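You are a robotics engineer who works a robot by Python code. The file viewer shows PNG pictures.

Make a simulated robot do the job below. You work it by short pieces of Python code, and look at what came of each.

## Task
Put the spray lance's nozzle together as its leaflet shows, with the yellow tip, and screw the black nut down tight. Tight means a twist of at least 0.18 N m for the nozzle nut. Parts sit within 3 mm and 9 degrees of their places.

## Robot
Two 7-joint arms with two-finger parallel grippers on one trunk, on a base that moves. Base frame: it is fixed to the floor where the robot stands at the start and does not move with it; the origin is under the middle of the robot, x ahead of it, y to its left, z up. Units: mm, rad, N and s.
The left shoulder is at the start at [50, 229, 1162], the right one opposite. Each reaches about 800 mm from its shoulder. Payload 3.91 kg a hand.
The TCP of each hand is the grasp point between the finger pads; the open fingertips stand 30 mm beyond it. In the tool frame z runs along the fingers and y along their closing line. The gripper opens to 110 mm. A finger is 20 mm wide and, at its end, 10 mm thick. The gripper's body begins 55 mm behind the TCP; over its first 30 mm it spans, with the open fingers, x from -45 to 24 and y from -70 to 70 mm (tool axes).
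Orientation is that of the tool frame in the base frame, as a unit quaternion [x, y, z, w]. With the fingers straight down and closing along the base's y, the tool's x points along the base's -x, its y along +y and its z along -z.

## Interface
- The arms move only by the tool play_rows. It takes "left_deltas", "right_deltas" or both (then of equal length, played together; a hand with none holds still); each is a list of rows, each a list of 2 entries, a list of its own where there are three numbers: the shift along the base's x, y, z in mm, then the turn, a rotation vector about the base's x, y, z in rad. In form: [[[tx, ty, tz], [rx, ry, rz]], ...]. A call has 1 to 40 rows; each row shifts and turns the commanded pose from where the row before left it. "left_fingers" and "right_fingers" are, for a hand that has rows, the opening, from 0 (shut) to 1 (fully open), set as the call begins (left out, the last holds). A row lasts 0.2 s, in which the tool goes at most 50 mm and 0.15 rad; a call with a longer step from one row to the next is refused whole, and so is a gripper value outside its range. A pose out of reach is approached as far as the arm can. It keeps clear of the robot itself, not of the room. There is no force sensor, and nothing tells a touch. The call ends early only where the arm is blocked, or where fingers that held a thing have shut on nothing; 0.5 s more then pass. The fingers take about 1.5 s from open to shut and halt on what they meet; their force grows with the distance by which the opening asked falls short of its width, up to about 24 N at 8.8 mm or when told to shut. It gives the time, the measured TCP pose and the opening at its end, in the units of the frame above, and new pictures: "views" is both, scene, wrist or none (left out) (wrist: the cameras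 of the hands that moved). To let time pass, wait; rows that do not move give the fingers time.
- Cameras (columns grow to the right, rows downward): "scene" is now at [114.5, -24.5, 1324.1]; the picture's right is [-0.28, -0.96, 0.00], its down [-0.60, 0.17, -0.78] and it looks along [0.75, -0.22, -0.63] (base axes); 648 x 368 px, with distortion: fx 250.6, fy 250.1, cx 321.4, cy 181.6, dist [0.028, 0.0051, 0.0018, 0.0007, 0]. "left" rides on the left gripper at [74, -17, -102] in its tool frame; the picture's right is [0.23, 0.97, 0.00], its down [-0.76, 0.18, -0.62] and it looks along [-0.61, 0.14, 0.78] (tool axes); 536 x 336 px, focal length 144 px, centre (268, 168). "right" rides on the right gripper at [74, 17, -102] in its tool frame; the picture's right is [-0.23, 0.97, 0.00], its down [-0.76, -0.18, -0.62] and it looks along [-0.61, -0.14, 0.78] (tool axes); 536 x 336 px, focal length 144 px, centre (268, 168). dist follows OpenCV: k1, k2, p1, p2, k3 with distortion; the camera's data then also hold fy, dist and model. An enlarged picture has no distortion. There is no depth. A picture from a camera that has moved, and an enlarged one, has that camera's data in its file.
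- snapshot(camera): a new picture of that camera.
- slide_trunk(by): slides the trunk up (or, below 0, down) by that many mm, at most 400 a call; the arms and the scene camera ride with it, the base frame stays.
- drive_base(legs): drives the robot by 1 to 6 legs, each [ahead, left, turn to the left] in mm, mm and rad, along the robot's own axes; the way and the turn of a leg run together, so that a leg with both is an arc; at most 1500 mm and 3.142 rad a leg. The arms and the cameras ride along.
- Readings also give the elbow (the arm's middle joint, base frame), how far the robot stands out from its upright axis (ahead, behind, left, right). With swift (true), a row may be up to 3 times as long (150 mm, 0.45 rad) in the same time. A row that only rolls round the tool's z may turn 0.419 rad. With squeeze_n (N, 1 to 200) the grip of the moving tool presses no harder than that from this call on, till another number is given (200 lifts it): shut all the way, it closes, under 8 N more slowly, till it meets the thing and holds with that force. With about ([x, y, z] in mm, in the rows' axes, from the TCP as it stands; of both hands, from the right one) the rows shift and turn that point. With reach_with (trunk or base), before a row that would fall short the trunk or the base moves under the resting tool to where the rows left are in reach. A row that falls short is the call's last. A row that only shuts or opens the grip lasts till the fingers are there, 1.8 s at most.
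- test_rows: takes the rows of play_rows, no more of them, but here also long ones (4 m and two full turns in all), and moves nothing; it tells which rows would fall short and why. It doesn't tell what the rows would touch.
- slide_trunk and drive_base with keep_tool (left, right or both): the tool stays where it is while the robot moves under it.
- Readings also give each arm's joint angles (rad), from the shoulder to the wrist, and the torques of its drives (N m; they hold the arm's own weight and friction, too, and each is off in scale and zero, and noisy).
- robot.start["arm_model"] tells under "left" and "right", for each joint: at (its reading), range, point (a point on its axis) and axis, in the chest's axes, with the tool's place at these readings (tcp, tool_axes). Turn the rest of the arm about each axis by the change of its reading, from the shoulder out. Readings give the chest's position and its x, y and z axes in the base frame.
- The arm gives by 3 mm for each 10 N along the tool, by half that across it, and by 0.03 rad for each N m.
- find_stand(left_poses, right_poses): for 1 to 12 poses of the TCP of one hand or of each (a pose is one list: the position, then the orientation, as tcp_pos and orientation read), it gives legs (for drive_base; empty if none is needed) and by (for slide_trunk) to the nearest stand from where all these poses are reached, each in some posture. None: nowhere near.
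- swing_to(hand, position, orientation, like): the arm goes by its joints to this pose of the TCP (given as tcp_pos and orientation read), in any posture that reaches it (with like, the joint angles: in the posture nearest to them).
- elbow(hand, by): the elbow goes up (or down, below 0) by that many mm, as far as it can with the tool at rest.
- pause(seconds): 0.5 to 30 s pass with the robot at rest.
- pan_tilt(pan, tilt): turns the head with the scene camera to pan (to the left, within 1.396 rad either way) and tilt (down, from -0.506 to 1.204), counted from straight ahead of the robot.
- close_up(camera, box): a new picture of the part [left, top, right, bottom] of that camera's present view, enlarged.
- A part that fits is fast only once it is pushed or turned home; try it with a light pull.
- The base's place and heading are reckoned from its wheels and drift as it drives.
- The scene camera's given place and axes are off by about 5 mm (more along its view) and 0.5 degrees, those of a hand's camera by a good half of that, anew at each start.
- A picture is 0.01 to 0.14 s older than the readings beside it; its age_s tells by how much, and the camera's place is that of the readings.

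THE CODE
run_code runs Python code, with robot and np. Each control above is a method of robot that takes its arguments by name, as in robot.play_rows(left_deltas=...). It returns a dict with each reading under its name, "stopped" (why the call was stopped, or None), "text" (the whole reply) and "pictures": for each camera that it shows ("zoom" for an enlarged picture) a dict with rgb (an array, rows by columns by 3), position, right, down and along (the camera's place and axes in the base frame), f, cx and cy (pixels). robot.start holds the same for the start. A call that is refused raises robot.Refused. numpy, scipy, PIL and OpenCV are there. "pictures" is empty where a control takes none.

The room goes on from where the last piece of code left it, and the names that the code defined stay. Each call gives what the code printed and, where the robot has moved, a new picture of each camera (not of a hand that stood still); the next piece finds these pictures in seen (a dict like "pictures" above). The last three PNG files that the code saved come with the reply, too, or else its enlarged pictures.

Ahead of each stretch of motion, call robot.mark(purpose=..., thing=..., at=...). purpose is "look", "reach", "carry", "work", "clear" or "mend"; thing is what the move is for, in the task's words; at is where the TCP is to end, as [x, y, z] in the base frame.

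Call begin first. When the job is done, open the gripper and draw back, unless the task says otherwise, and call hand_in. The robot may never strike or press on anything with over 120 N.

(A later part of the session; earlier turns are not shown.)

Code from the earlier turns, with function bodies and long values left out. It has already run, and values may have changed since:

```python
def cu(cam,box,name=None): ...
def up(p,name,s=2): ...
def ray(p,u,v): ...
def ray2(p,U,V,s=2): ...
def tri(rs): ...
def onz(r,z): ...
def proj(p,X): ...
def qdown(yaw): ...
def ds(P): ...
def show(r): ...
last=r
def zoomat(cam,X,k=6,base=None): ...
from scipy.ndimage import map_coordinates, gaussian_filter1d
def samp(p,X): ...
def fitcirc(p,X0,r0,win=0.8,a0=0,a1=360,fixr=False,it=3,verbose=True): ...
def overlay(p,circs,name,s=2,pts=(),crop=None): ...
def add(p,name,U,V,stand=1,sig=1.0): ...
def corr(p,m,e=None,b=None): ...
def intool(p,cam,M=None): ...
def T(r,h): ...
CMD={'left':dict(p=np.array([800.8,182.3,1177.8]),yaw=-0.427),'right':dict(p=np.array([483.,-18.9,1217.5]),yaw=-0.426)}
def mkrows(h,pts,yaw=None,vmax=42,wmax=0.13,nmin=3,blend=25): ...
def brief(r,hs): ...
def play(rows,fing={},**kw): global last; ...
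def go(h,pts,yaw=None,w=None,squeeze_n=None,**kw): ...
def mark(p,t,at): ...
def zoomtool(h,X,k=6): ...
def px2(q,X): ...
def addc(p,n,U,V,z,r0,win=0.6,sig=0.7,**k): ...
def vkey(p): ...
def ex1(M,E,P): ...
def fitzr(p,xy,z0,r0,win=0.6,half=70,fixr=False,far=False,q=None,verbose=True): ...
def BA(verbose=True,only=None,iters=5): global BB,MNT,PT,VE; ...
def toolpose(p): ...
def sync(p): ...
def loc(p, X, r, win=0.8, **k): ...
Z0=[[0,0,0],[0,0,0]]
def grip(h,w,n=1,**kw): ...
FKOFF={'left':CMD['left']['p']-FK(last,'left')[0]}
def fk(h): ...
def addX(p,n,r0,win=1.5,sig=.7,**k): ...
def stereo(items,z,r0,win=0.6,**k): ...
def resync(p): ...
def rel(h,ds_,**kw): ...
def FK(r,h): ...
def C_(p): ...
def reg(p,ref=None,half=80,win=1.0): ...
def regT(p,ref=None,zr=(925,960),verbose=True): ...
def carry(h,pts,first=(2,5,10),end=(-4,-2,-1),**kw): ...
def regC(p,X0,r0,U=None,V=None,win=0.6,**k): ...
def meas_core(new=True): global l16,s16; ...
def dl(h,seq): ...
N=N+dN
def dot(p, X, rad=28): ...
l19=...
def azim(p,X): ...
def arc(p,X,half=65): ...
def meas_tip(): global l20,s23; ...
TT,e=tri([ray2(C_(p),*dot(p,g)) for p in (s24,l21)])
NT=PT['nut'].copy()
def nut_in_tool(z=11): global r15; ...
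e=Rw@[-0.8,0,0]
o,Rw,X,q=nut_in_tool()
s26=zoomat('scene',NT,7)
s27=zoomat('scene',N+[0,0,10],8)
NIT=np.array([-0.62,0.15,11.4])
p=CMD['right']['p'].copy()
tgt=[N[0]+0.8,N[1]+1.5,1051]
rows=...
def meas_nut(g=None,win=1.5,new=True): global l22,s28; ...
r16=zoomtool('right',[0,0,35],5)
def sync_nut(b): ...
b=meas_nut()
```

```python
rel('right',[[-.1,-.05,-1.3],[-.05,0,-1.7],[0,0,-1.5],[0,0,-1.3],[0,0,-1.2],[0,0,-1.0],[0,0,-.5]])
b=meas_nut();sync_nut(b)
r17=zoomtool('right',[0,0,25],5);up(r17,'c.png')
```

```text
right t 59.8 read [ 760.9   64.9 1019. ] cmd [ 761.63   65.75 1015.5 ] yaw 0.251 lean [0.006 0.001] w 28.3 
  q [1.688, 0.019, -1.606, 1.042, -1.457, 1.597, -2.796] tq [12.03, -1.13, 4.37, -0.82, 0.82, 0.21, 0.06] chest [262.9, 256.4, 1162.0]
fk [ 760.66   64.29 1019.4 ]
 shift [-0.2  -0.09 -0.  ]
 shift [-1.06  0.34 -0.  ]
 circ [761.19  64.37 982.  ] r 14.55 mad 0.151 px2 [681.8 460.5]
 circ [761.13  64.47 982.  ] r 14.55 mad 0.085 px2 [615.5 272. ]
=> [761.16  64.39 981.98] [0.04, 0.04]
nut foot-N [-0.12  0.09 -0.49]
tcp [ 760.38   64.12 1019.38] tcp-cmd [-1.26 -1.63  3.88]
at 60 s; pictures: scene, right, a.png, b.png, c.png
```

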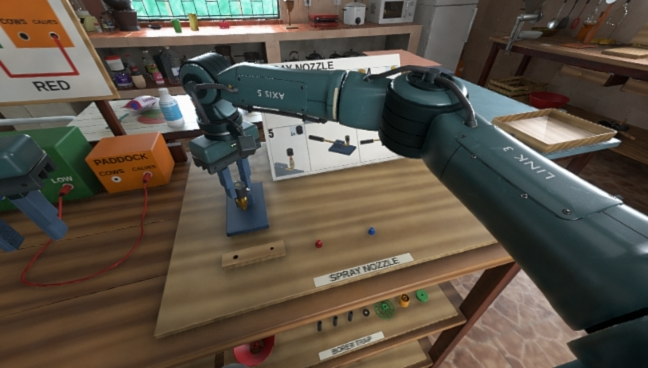

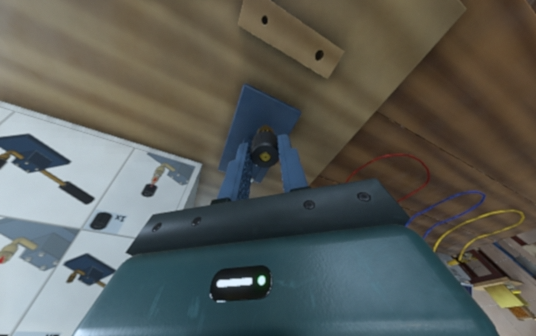

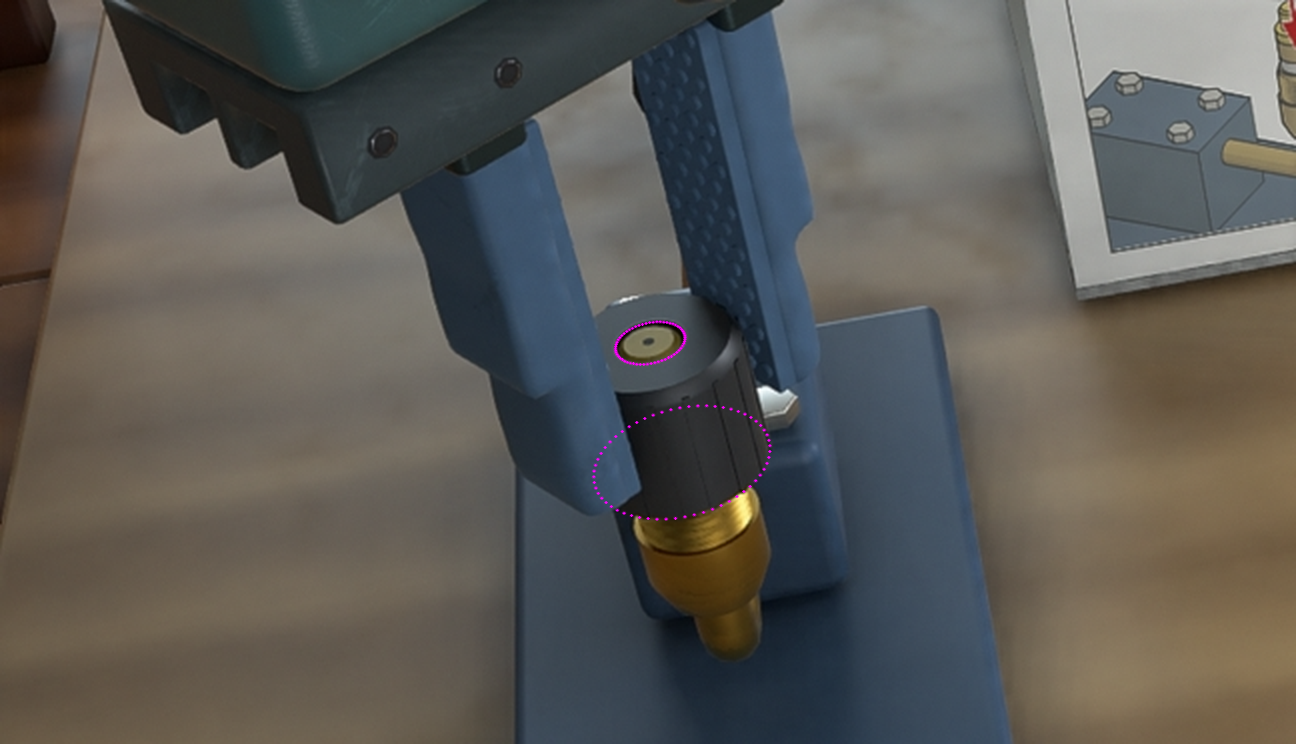

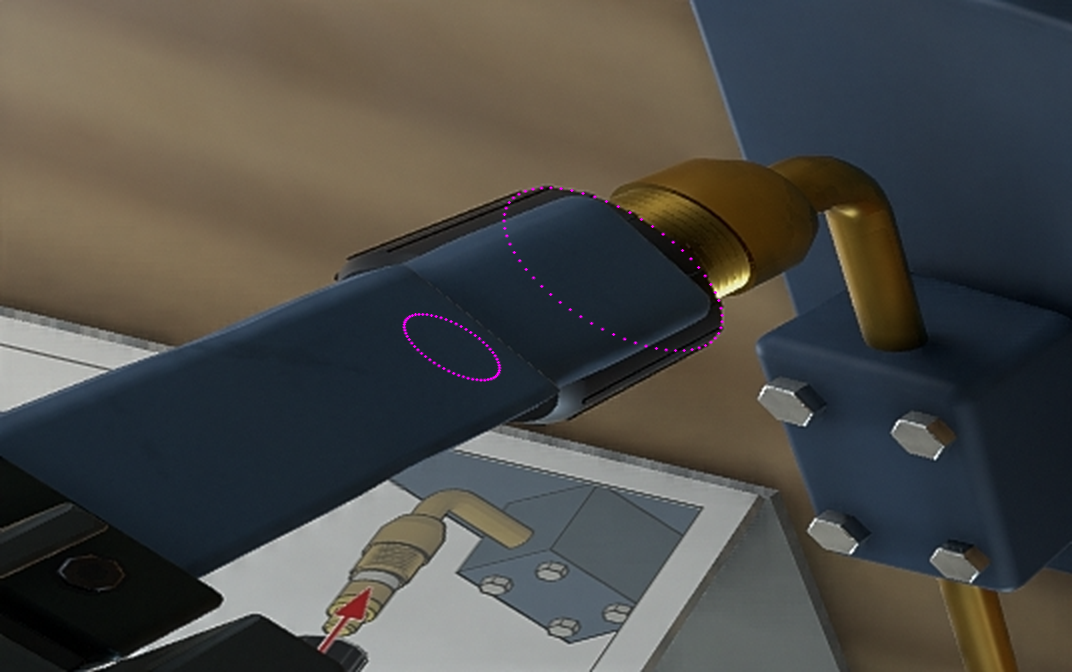

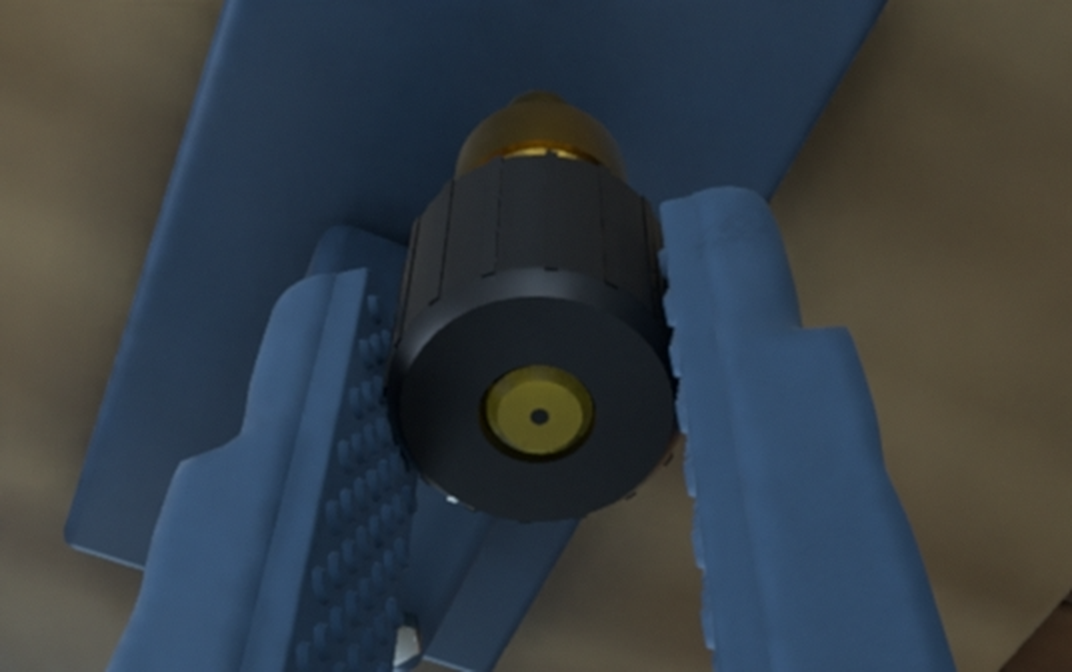

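```python
def twist_rows(angs,pitch=0.,ecc=0.):
    y=CMD['right']['yaw'];rows=[]
    off=lambda y:-ecc*np.array([np.cos(y),np.sin(y),0])
    for a in angs:
        d=-(off(y+a)-off(y));d[2]=pitch*a/(2*np.pi);y+=a
        rows.append([d.tolist(),[0.,0.,float(a)]])
    return rows
print(robot.test_rows(right_deltas=[[[0,0,0],[0,0,-5.75]]])['text'])
mark('work','black nut',[N[0],N[1],1014])
play({'right':twist_rows([-.06,-.12]+[-.148]*19+[-.1],1.5,-0.6)});print('fk',fk('right'))
b=meas_nut(N+[0,0,-1.2],1.0);sync_nut(b)
r17=zoomtool('right',[0,0,25],5);up(r17,'c.png')
```

```text
every row is in reach
right t 64.6 read [ 762.8   64.6 1018.7] cmd [ 762.79   66.07 1014.76] yaw -2.843 lean [0.004 0.001] w 28.2 
  q [1.747, 0.003, -1.717, 1.021, -1.346, 1.536, 0.278] tq [13.43, -0.17, 4.41, -0.58, 0.77, 0.24, 0.11] chest [263.1, 256.5, 1162.1]
fk [ 762.97   64.71 1019.11]
 shift [ 0.26 -0.4  -0.  ]
 shift [-0.99  0.4  -0.  ]
 circ [761.08  64.55 981.27] r 14.55 mad 0.099 px2 [682.4 465.1]
 circ [761.    64.41 981.27] r 14.55 mad 0.097 px2 [617.8 269.3]
=> [760.94  64.59 981.39] [0.01, 0.01]
nut foot-N [-0.34  0.29 -1.07]
tcp [ 761.32   64.86 1018.8 ] tcp-cmd [-1.47 -1.21  4.03]
at 65 s; pictures: scene, right, a.png, b.png, c.png
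```

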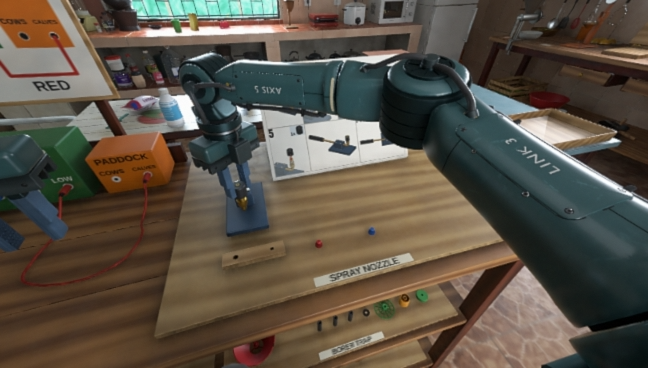

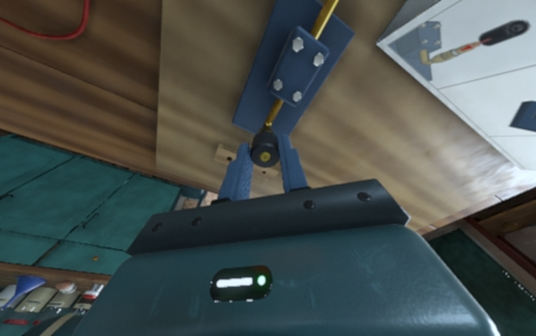

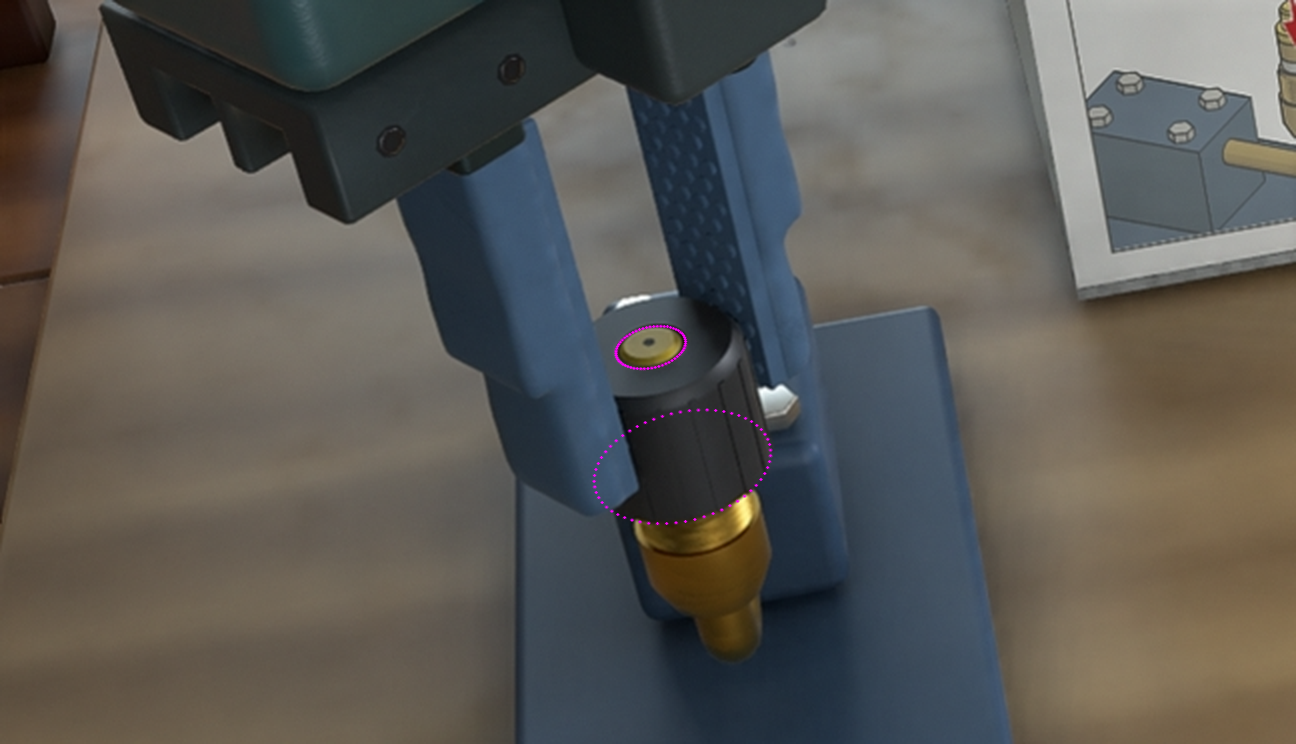

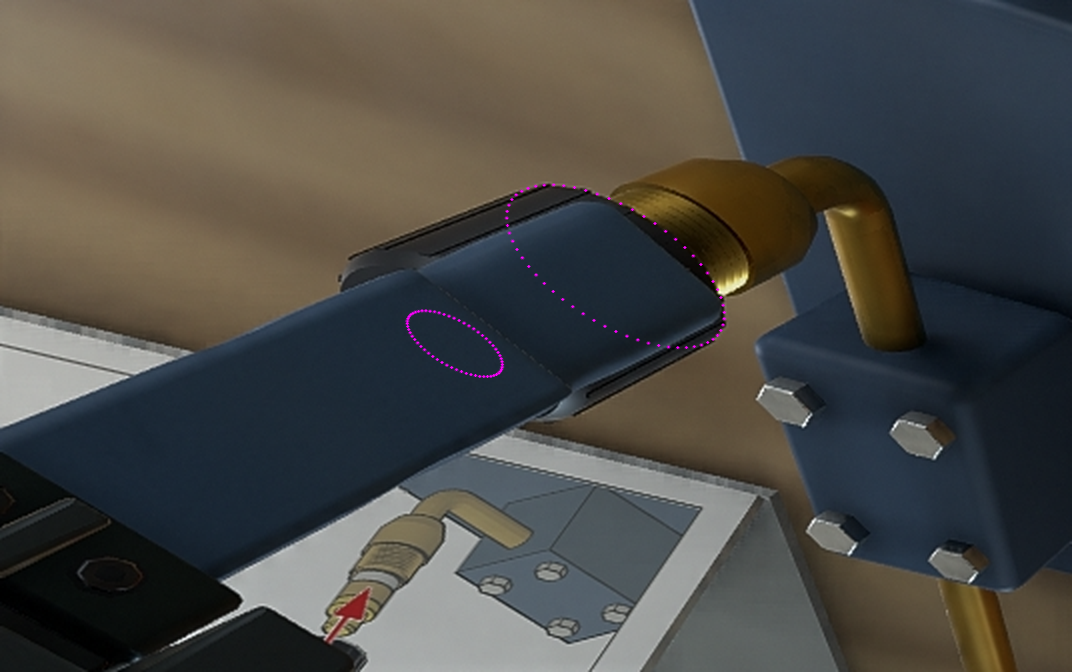

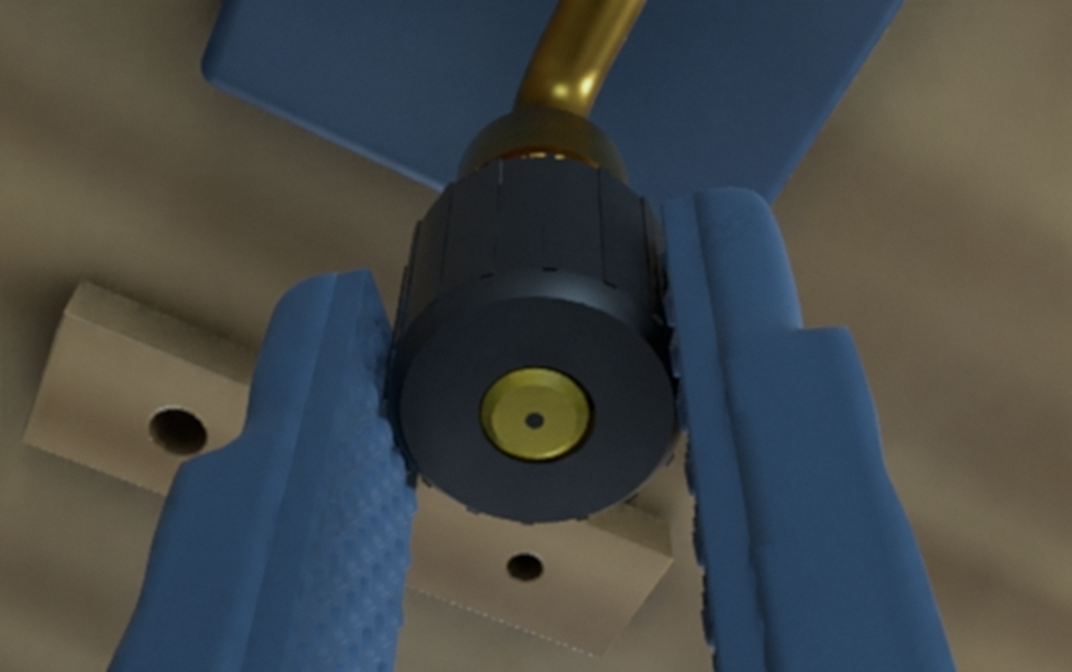

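```python
def prof(total,wmax):
    n=2
    while True:
        w=np.ones(n);w[0]=w[-1]=.5;w/=w.sum()
        if abs(total)*w.max()<=wmax: return list(total*w)
        n+=1
try:
    play({'right':twist_rows(prof(-2.58,.3),1.5,-0.6)});FAST=True
except robot.Refused as ex:
    print('refused',ex);FAST=False
    play({'right':twist_rows(prof(-2.58,.148),1.5,-0.6)})
print('fk',fk('right'));print(last['text'])
b=meas_nut(N+[0,0,-1.7],0.8);sync_nut(b)
r17=zoomtool('right',[0,0,25],5);up(r17,'c.png')
```

```text
right t 66.9 read [ 760.9   64.1 1017.8] cmd [ 761.82   65.44 1014.15] yaw 0.854 lean [ 0.001 -0.006] w 28.2 
  q [1.834, -0.017, -1.885, 1.025, -1.183, 1.45, 2.84] tq [13.34, -1.8, 5.41, -2.1, 0.91, -0.5, 0.1] chest [262.8, 256.7, 1162.3]
fk [ 759.94   63.96 1017.01]
time: 66.9
left_tcp_pos: [756.2, 326.5, 1084.1]
left_orientation: [0.149, 0.989, 0.0, 0.0]
left_gripper_width: 31.9
left_joint angles: [1.878, 1.026, -1.588, 1.89, 1.803, -1.751, 1.012]
left_joint torques: [11.0, -0.87, 5.2, -0.3, 0.02, 0.09, -0.19]
left_elbow: [662.8, 605.5, 1216.9]
right_tcp_pos: [760.9, 64.1, 1017.8]
right_orientation: [-0.414, 0.91, -0.003, -0.001]
right_gripper_width: 28.2
right_joint angles: [1.834, -0.017, -1.885, 1.025, -1.183, 1.45, 2.84]
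right_joint torques: [13.34, -1.8, 5.41, -2.1, 0.91, -0.5, 0.1]
right_elbow: [498.7, -75.4, 1235.8]
right joints allow a turn about the tool's z of: [0.175, -5.76]
trunk travel left (down, up): [-382.0, 121.0]
robot x, y, heading: [261.6, 257.1, -0.424]
stands out: [594.0, 295.0, 546.0, 295.0]
chest position: [262.8, 256.7, 1162.3]
chest axes: [[0.9106, -0.4133, 0.0002], [0.4133, 0.9106, 0.0006], [-0.0004, -0.0005, 1.0]]
head pan, tilt: [-0.279, 0.675]
 shift [-0.01 -0.21 -0.  ]
 shift [-1.58  0.09 -0.  ]
 circ [761.09  64.58 980.77] r 14.55 mad 0.123 px2 [682.6 467.1]
 circ [761.03  64.55 980.77] r 14.55 mad 0.087 px2 [625.7 271. ]
=> [761.02  64.61 980.82] [0.01, 0.01]
nut foot-N [-0.26  0.31 -1.65]
tcp [ 760.73   64.25 1018.22] tcp-cmd [-1.09 -1.19  4.08]
at 67 s; pictures: scene, right, a.png, b.png, c.png
```

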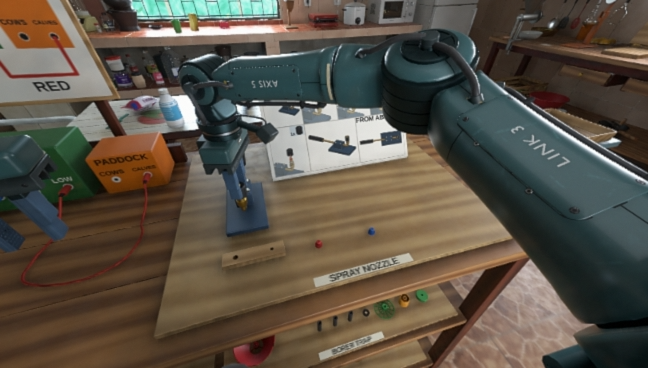

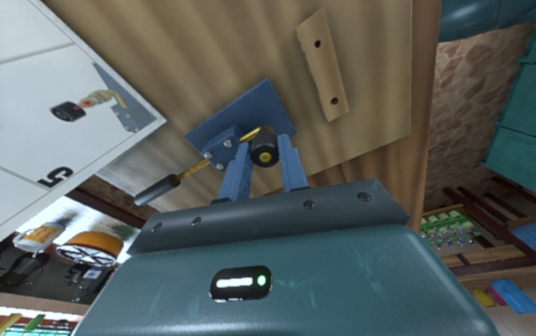

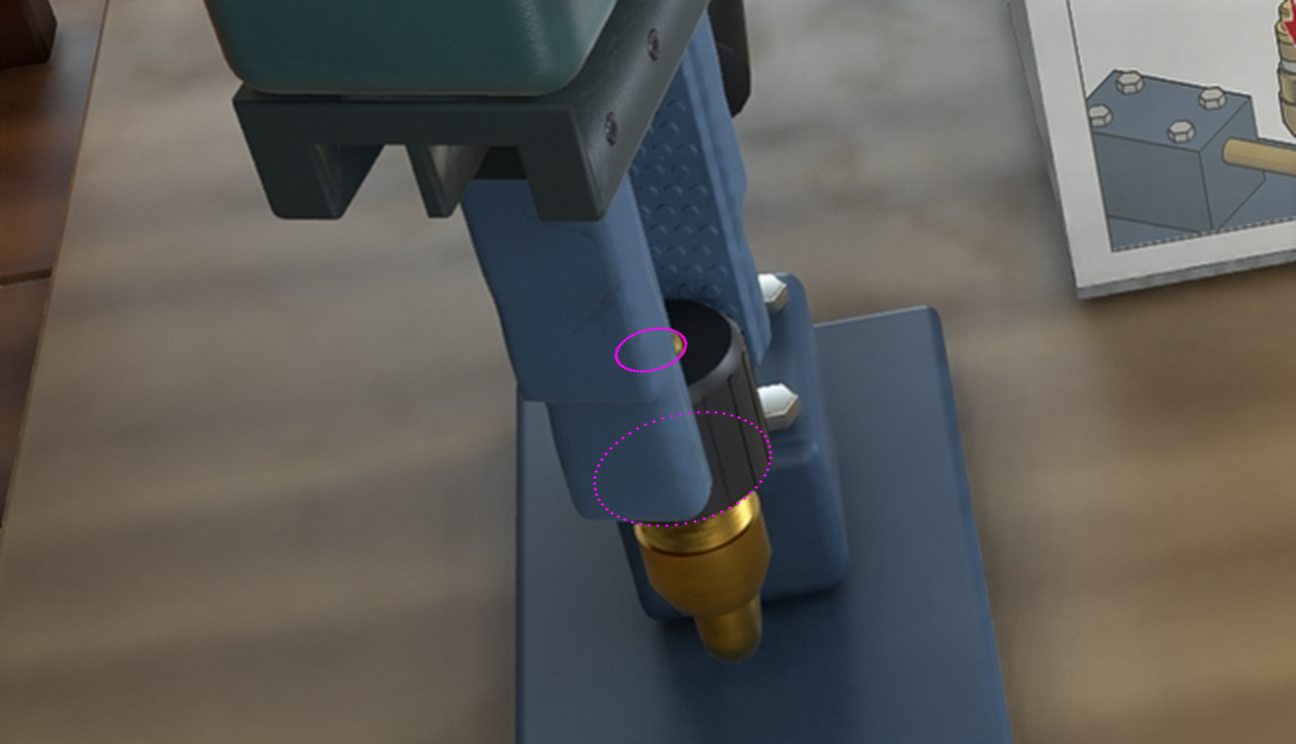

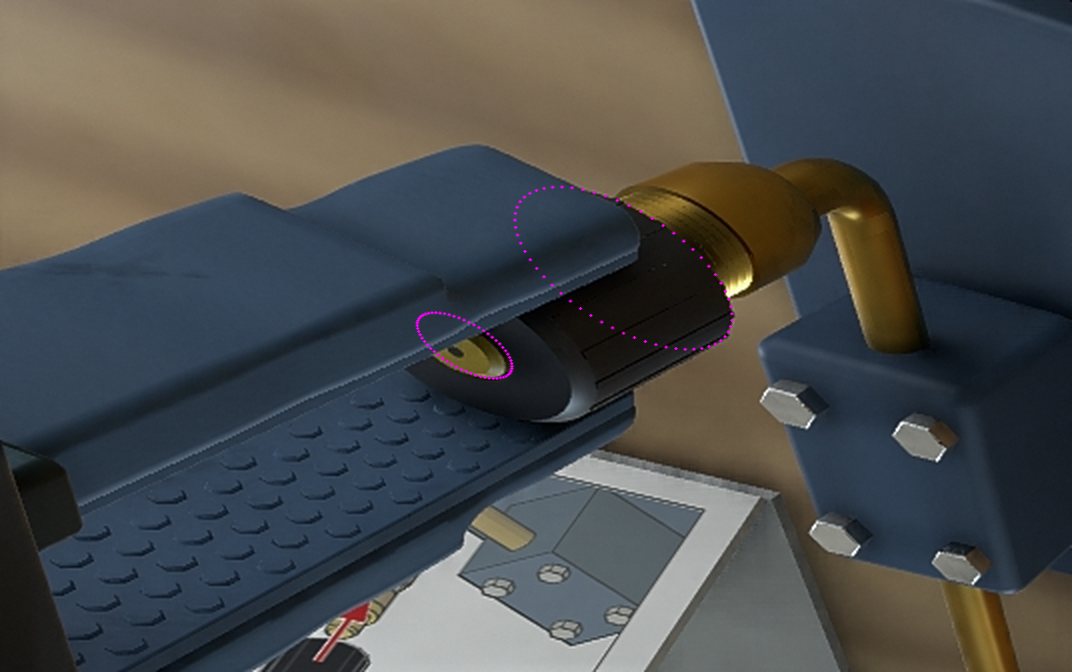

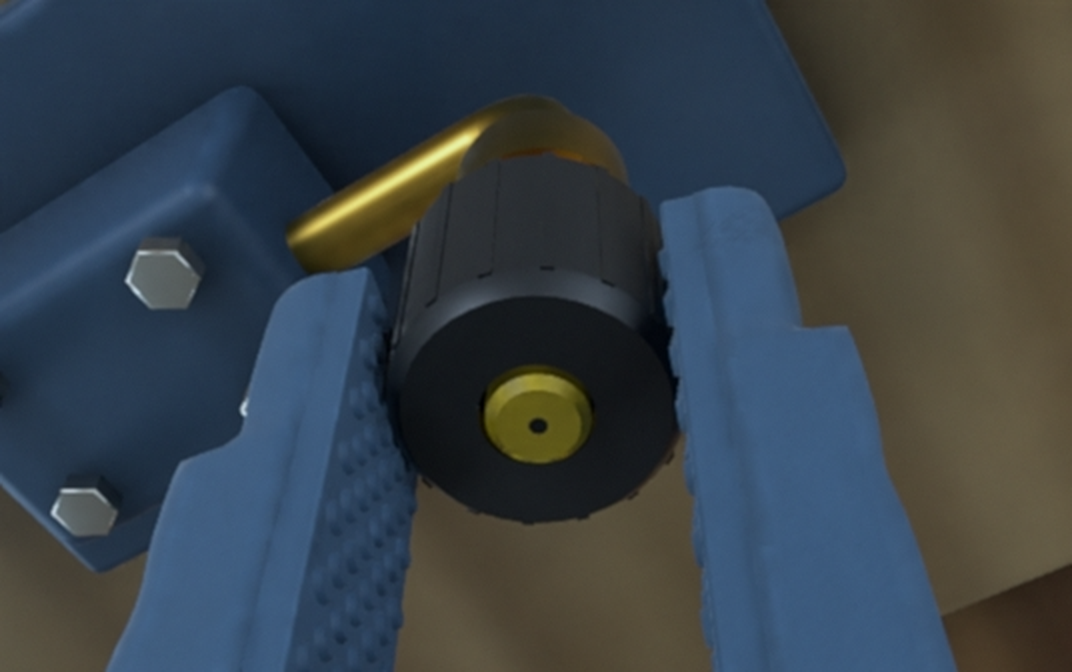

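```python
def rewind(to_yaw=0.25,xy=None,dz=0):
    a=prof(to_yaw-CMD['right']['yaw'],.41)
    d=np.r_[(np.array(xy)-CMD['right']['p'][:2]) if xy is not None else [0,0],dz]
    rows=[Z0]+[[(d*x/sum(a)).tolist(),[0,0,float(x)]] for x in a]
    play({'right':rows},{'right':40})
def nut_tool(z):
    global r15
    r15=zoomtool('right',[0,0,22],5);q=intool(r15,'right')
    X,_=fitcirc(q,np.array([0,0.15,z]),12.85,2.0,fixr=True,verbose=False);X,r=fitcirc(q,X,12.85,.4,verbose=False)
    Y=q['position']+(X-q['position'])*12.85/r;print('nut top in tool: by height',X.round(2),'by size',Y.round(2))
    overlay(q,[(X,12.85),(X,5.55)],'c.png');return X,Y
rewind(0.25,[762.0,65.9])
b=meas_nut(N+[0,0,-1.7],0.8)
o,Rw=toolpose(zoomtool('right',[0,0,22],5));print(o);nut_tool(9.5)
```

```text
right t 70.8 read [ 759.7   63.7 1016.7] cmd [ 762.     65.9  1014.15] yaw 0.253 lean [-0.001 -0.004] w 40.2 
  q [1.67, 0.014, -1.588, 1.033, -1.48, 1.611, -2.8] tq [15.07, -1.05, 5.18, -1.46, 0.18, 0.07, 0.13] chest [263.2, 257.0, 1162.3]
 shift [-0.09 -0.17 -0.  ]
 shift [-1.5  -0.02 -0.  ]
 circ [761.11  64.44 980.77] r 14.55 mad 0.121 px2 [683.6 466.2]
 circ [761.14  64.67 980.77] r 14.55 mad 0.202 px2 [628.  271.2]
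=> [761.23  64.42 980.62] [0.04, 0.04]
nut foot-N [-0.06  0.12 -1.84]
[ 761.87432236   65.30744584 1016.6971882 ]
nut top in tool: by height [-0.29 -0.28  9.5 ] by size [-0.5  -0.34  9.8 ]
at 71 s; pictures: scene, right, a.png, b.png, c.png
```

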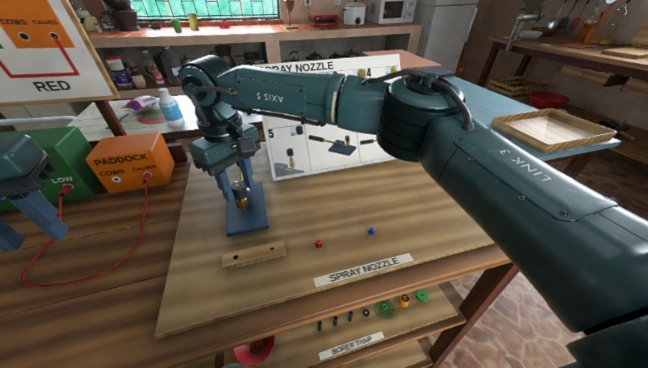

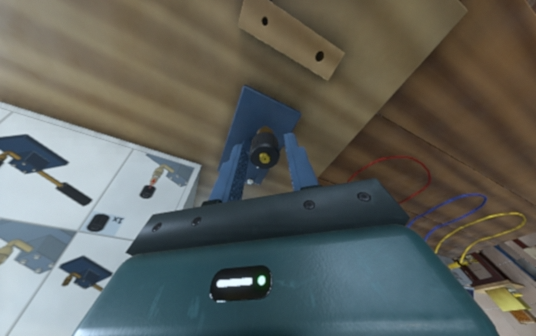

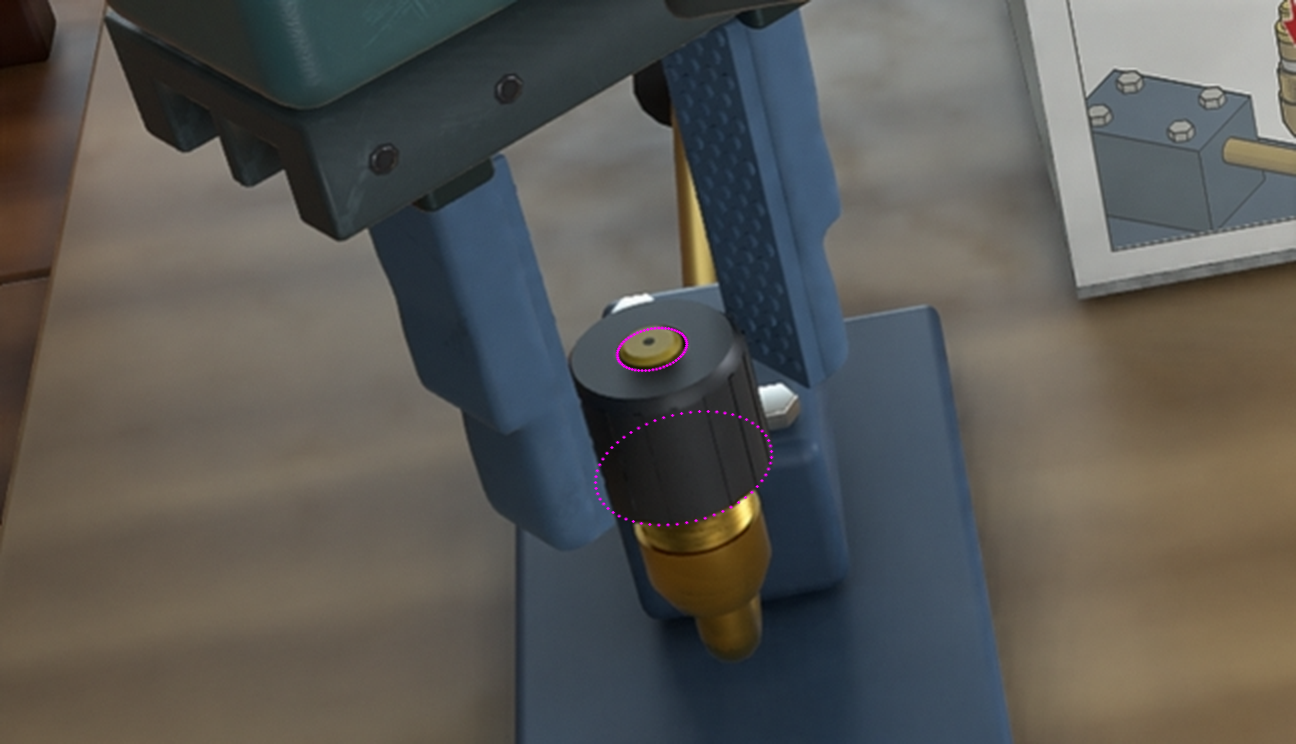

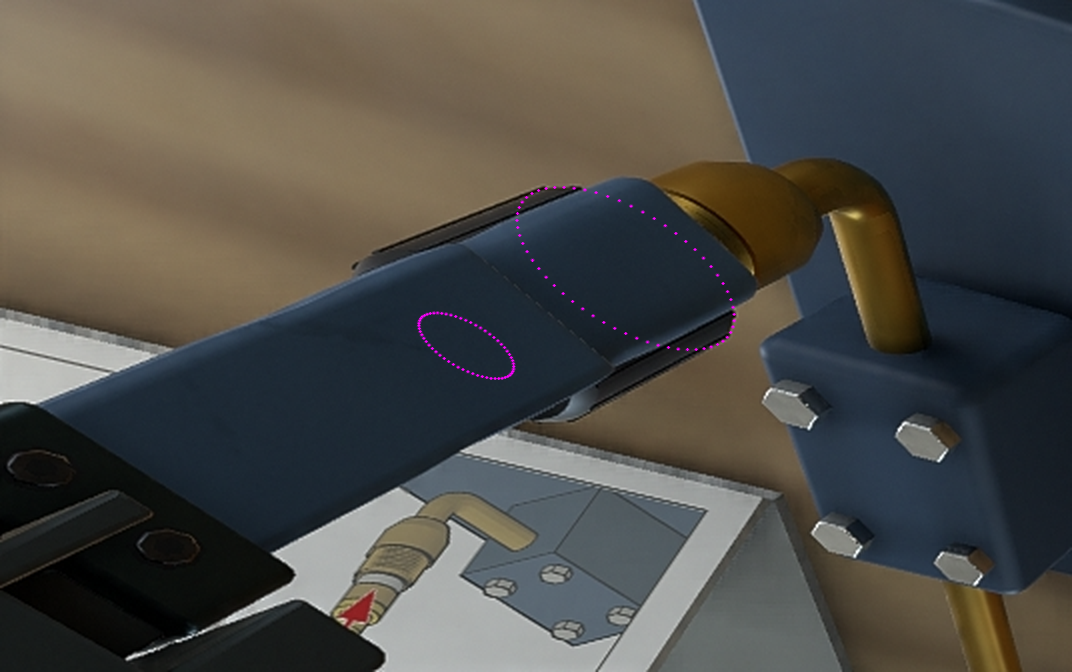

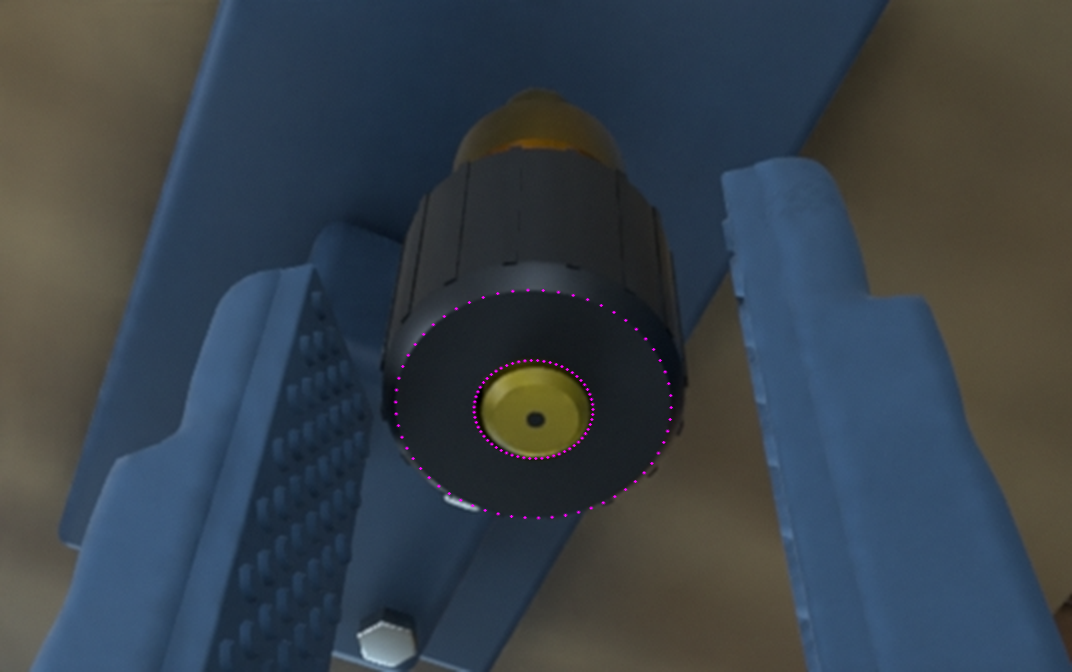

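```python
def ribphase(p,X):
    q=intool(p,'right');an=np.radians(np.arange(-40,55,.25));zs=np.arange(4,22,1.)
    P=np.stack([X[0]+14.7*np.cos(an)[None]+0*zs[:,None],X[1]+14.7*np.sin(an)[None]+0*zs[:,None],X[2]+zs[:,None]+0*an[None]],-1)
    I=samp(q,P).mean((0,2));I=np.abs(I-gaussian_filter1d(I,6))
    return np.degrees(np.angle((I*np.exp(16j*an)).sum()))/16
def stroke(total=-5.6,ecc=0.,z=9.7,sq=12,wmax=.33):
    if sq: grip('right',0,squeeze_n=sq)
    X,Y=nut_tool(z);a=ribphase(r15,X);up(r15,'b.png')
    play({'right':twist_rows(prof(total,wmax),1.5,ecc)})
    X,Y=nut_tool(z);print('ribs %.1f -> %.1f'%(a,ribphase(r15,X)))
def height(z):
    global s29
    s29=zoomat('scene',N+[0,0,10],9);regT(s29,zr=(925,955),verbose=False);up(s29,'a.png')
    X,_=fitzr(s29,N[:2],N[2]+z+26,12.85,win=1.0,half=180,fixr=True,verbose=False);U,V=dot(s29,TT);o,d=ray2(C_(s29),U,V);t=o+d*((N-o)[:2]@d[:2])/(d[:2]@d[:2])
    print('nut foot at %.2f'%(X[2]-26-N[2]),'tip top at %.2f'%(t[2]-N[2]),'nose stands out %.2f'%(t[2]-X[2]));return X[2]-26-N[2]
H=[height(-1.8)]
stroke(ecc=-0.4)
```

```text
nut foot at -1.65 tip top at 25.58 nose stands out 1.23
right t 72.5 read [ 760.    63.3 1016.7] cmd [ 762.     65.9  1014.15] yaw 0.251 lean [-0.001 -0.006] w 28.6 
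  q [1.672, 0.01, -1.588, 1.03, -1.48, 1.613, -2.8] tq [14.6, -1.43, 6.02, -1.24, 0.37, -0.43, 0.04] chest [263.0, 256.9, 1162.3]
nut top in tool: by height [-0.24  0.17  9.7 ] by size [-0.27  0.16  9.76]
right t 76.4 read [ 761.6   65.1 1014. ] cmd [ 762.15   65.68 1012.81] yaw 0.929 lean [0.004 0.002] w 27.7 
  q [1.829, -0.01, -1.88, 1.035, -1.189, 1.442, 2.766] tq [14.73, 0.79, 4.45, -2.68, 0.22, 0.47, 0.15] chest [263.0, 255.9, 1162.1]
nut top in tool: by height [0.69 0.16 9.7 ] by size [ 0.42  0.09 10.12]
ribs 8.1 -> 4.2
at 76 s; pictures: scene, right, a.png, b.png, c.png
```

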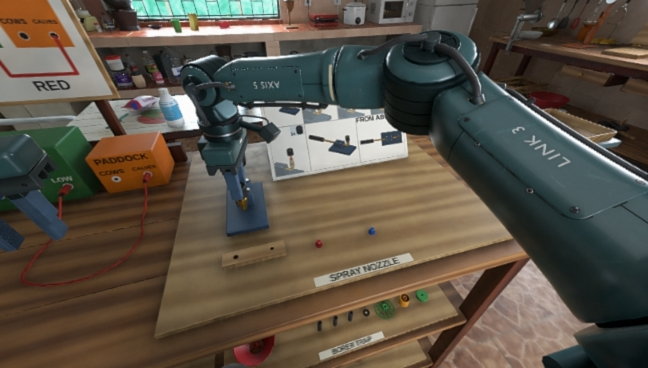

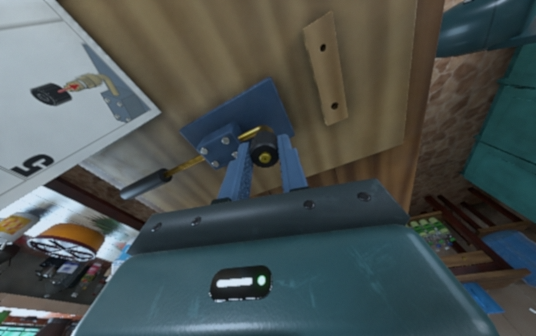

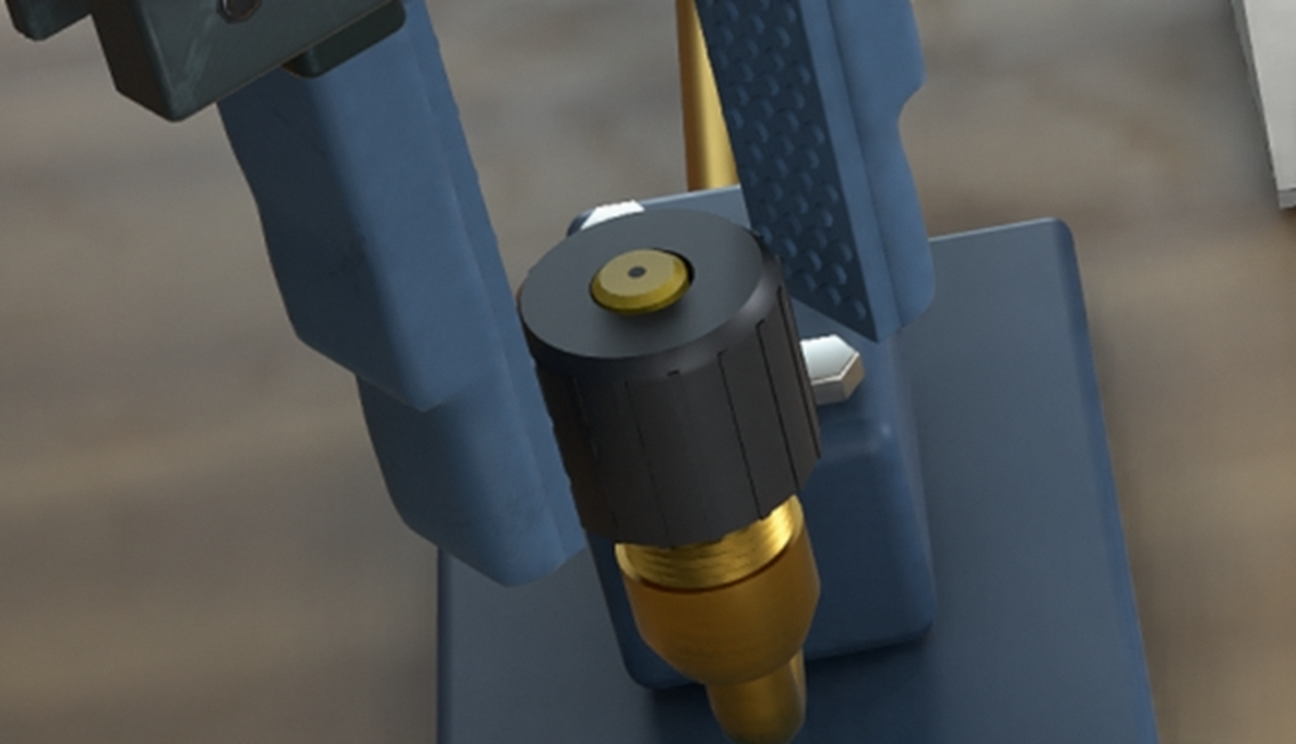

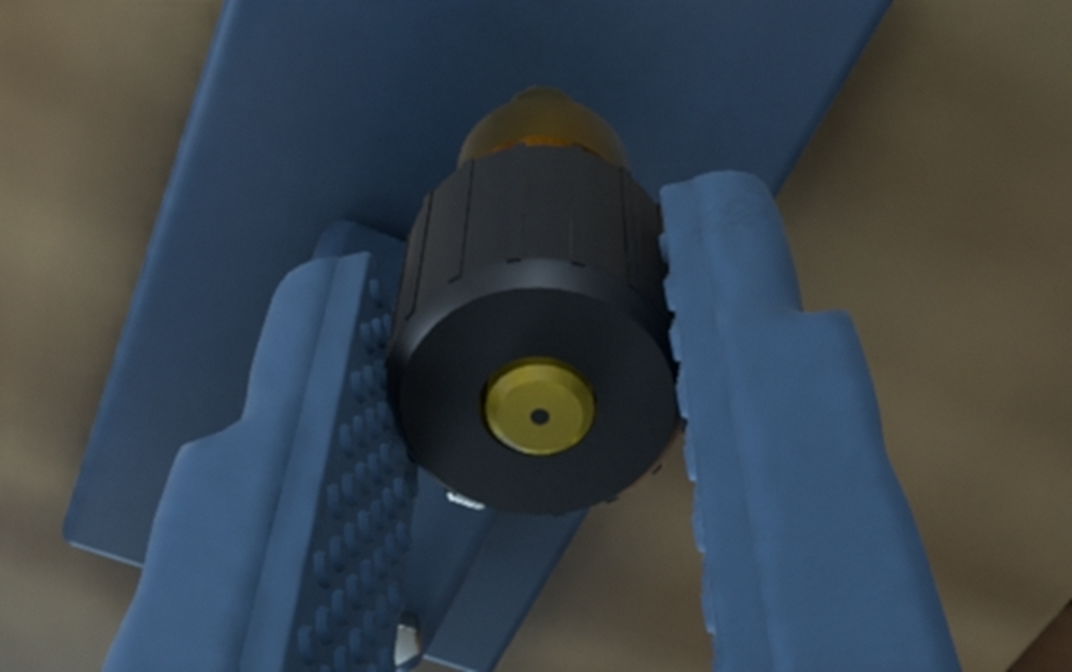

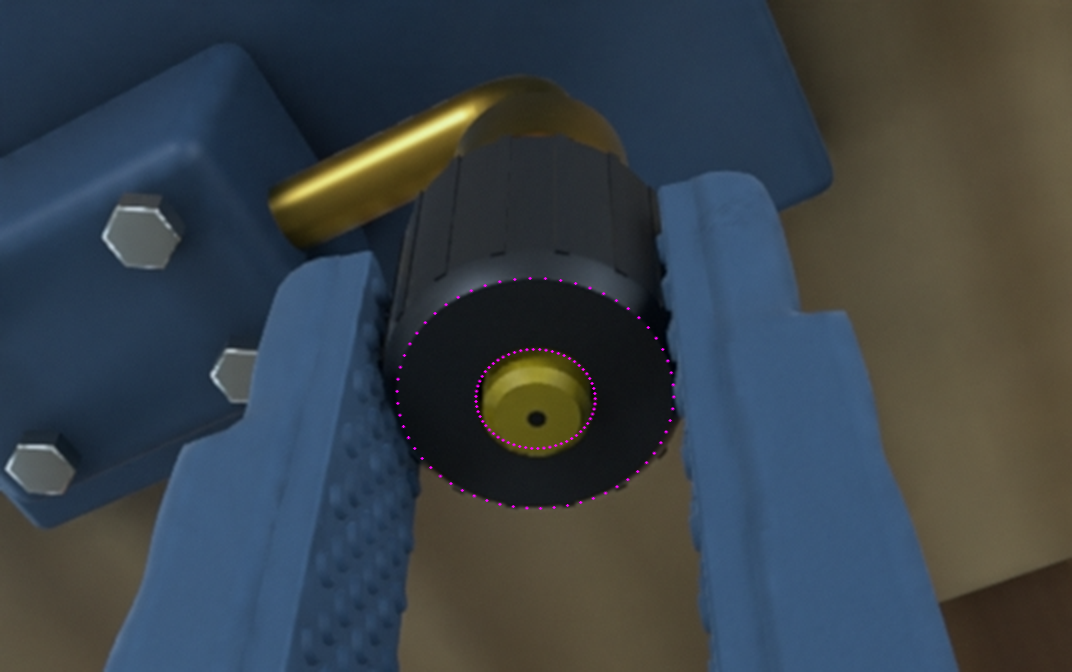

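```python
rewind(0.25,[762.1,65.6])
H.append(height(H[-1]-1.3));X,Y=nut_tool(9.7)
if abs(H[-1]-H[-2]+1.33)<0.3 and np.hypot(X[0],X[1]-.15)<1.3:
    stroke(ecc=float(X[0])*.5)
```

```text
right t 80.3 read [ 761.    64.9 1014.2] cmd [ 762.1    65.6  1012.81] yaw 0.253 lean [0.002 0.   ] w 39.8 
  q [1.669, 0.012, -1.59, 1.031, -1.48, 1.607, -2.8] tq [15.53, 0.48, 5.69, -1.25, 0.27, 0.06, 0.06] chest [262.7, 255.7, 1162.1]
nut foot at -2.95 tip top at 25.49 nose stands out 2.44
nut top in tool: by height [-0.62 -0.59  9.7 ] by size [ 0.1  -0.4   8.62]
right t 81.5 read [ 761.1   64.4 1014.6] cmd [ 762.1    65.6  1012.81] yaw 0.255 lean [ 0.002 -0.002] w 28.7 
  q [1.67, 0.012, -1.59, 1.033, -1.48, 1.606, -2.801] tq [14.78, -0.73, 5.78, -0.52, 0.73, 0.16, 0.13] chest [262.8, 255.7, 1162.1]
nut top in tool: by height [-0.1   0.05  9.7 ] by size [0.27 0.15 9.14]
right t 85.5 read [ 761.6   64.4 1012.6] cmd [ 762.22   65.43 1011.47] yaw 0.931 lean [ 0.002 -0.004] w 28.3 
  q [1.82, -0.01, -1.873, 1.033, -1.203, 1.447, 2.766] tq [14.69, 0.53, 5.25, -3.05, 0.36, 0.11, 0.06] chest [262.7, 255.8, 1162.4]
nut top in tool: by height [-0.09  0.02  9.7 ] by size [0.26 0.12 9.16]
ribs 8.9 -> 7.9
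at 85 s; pictures: scene, a.png, b.png, c.png
```

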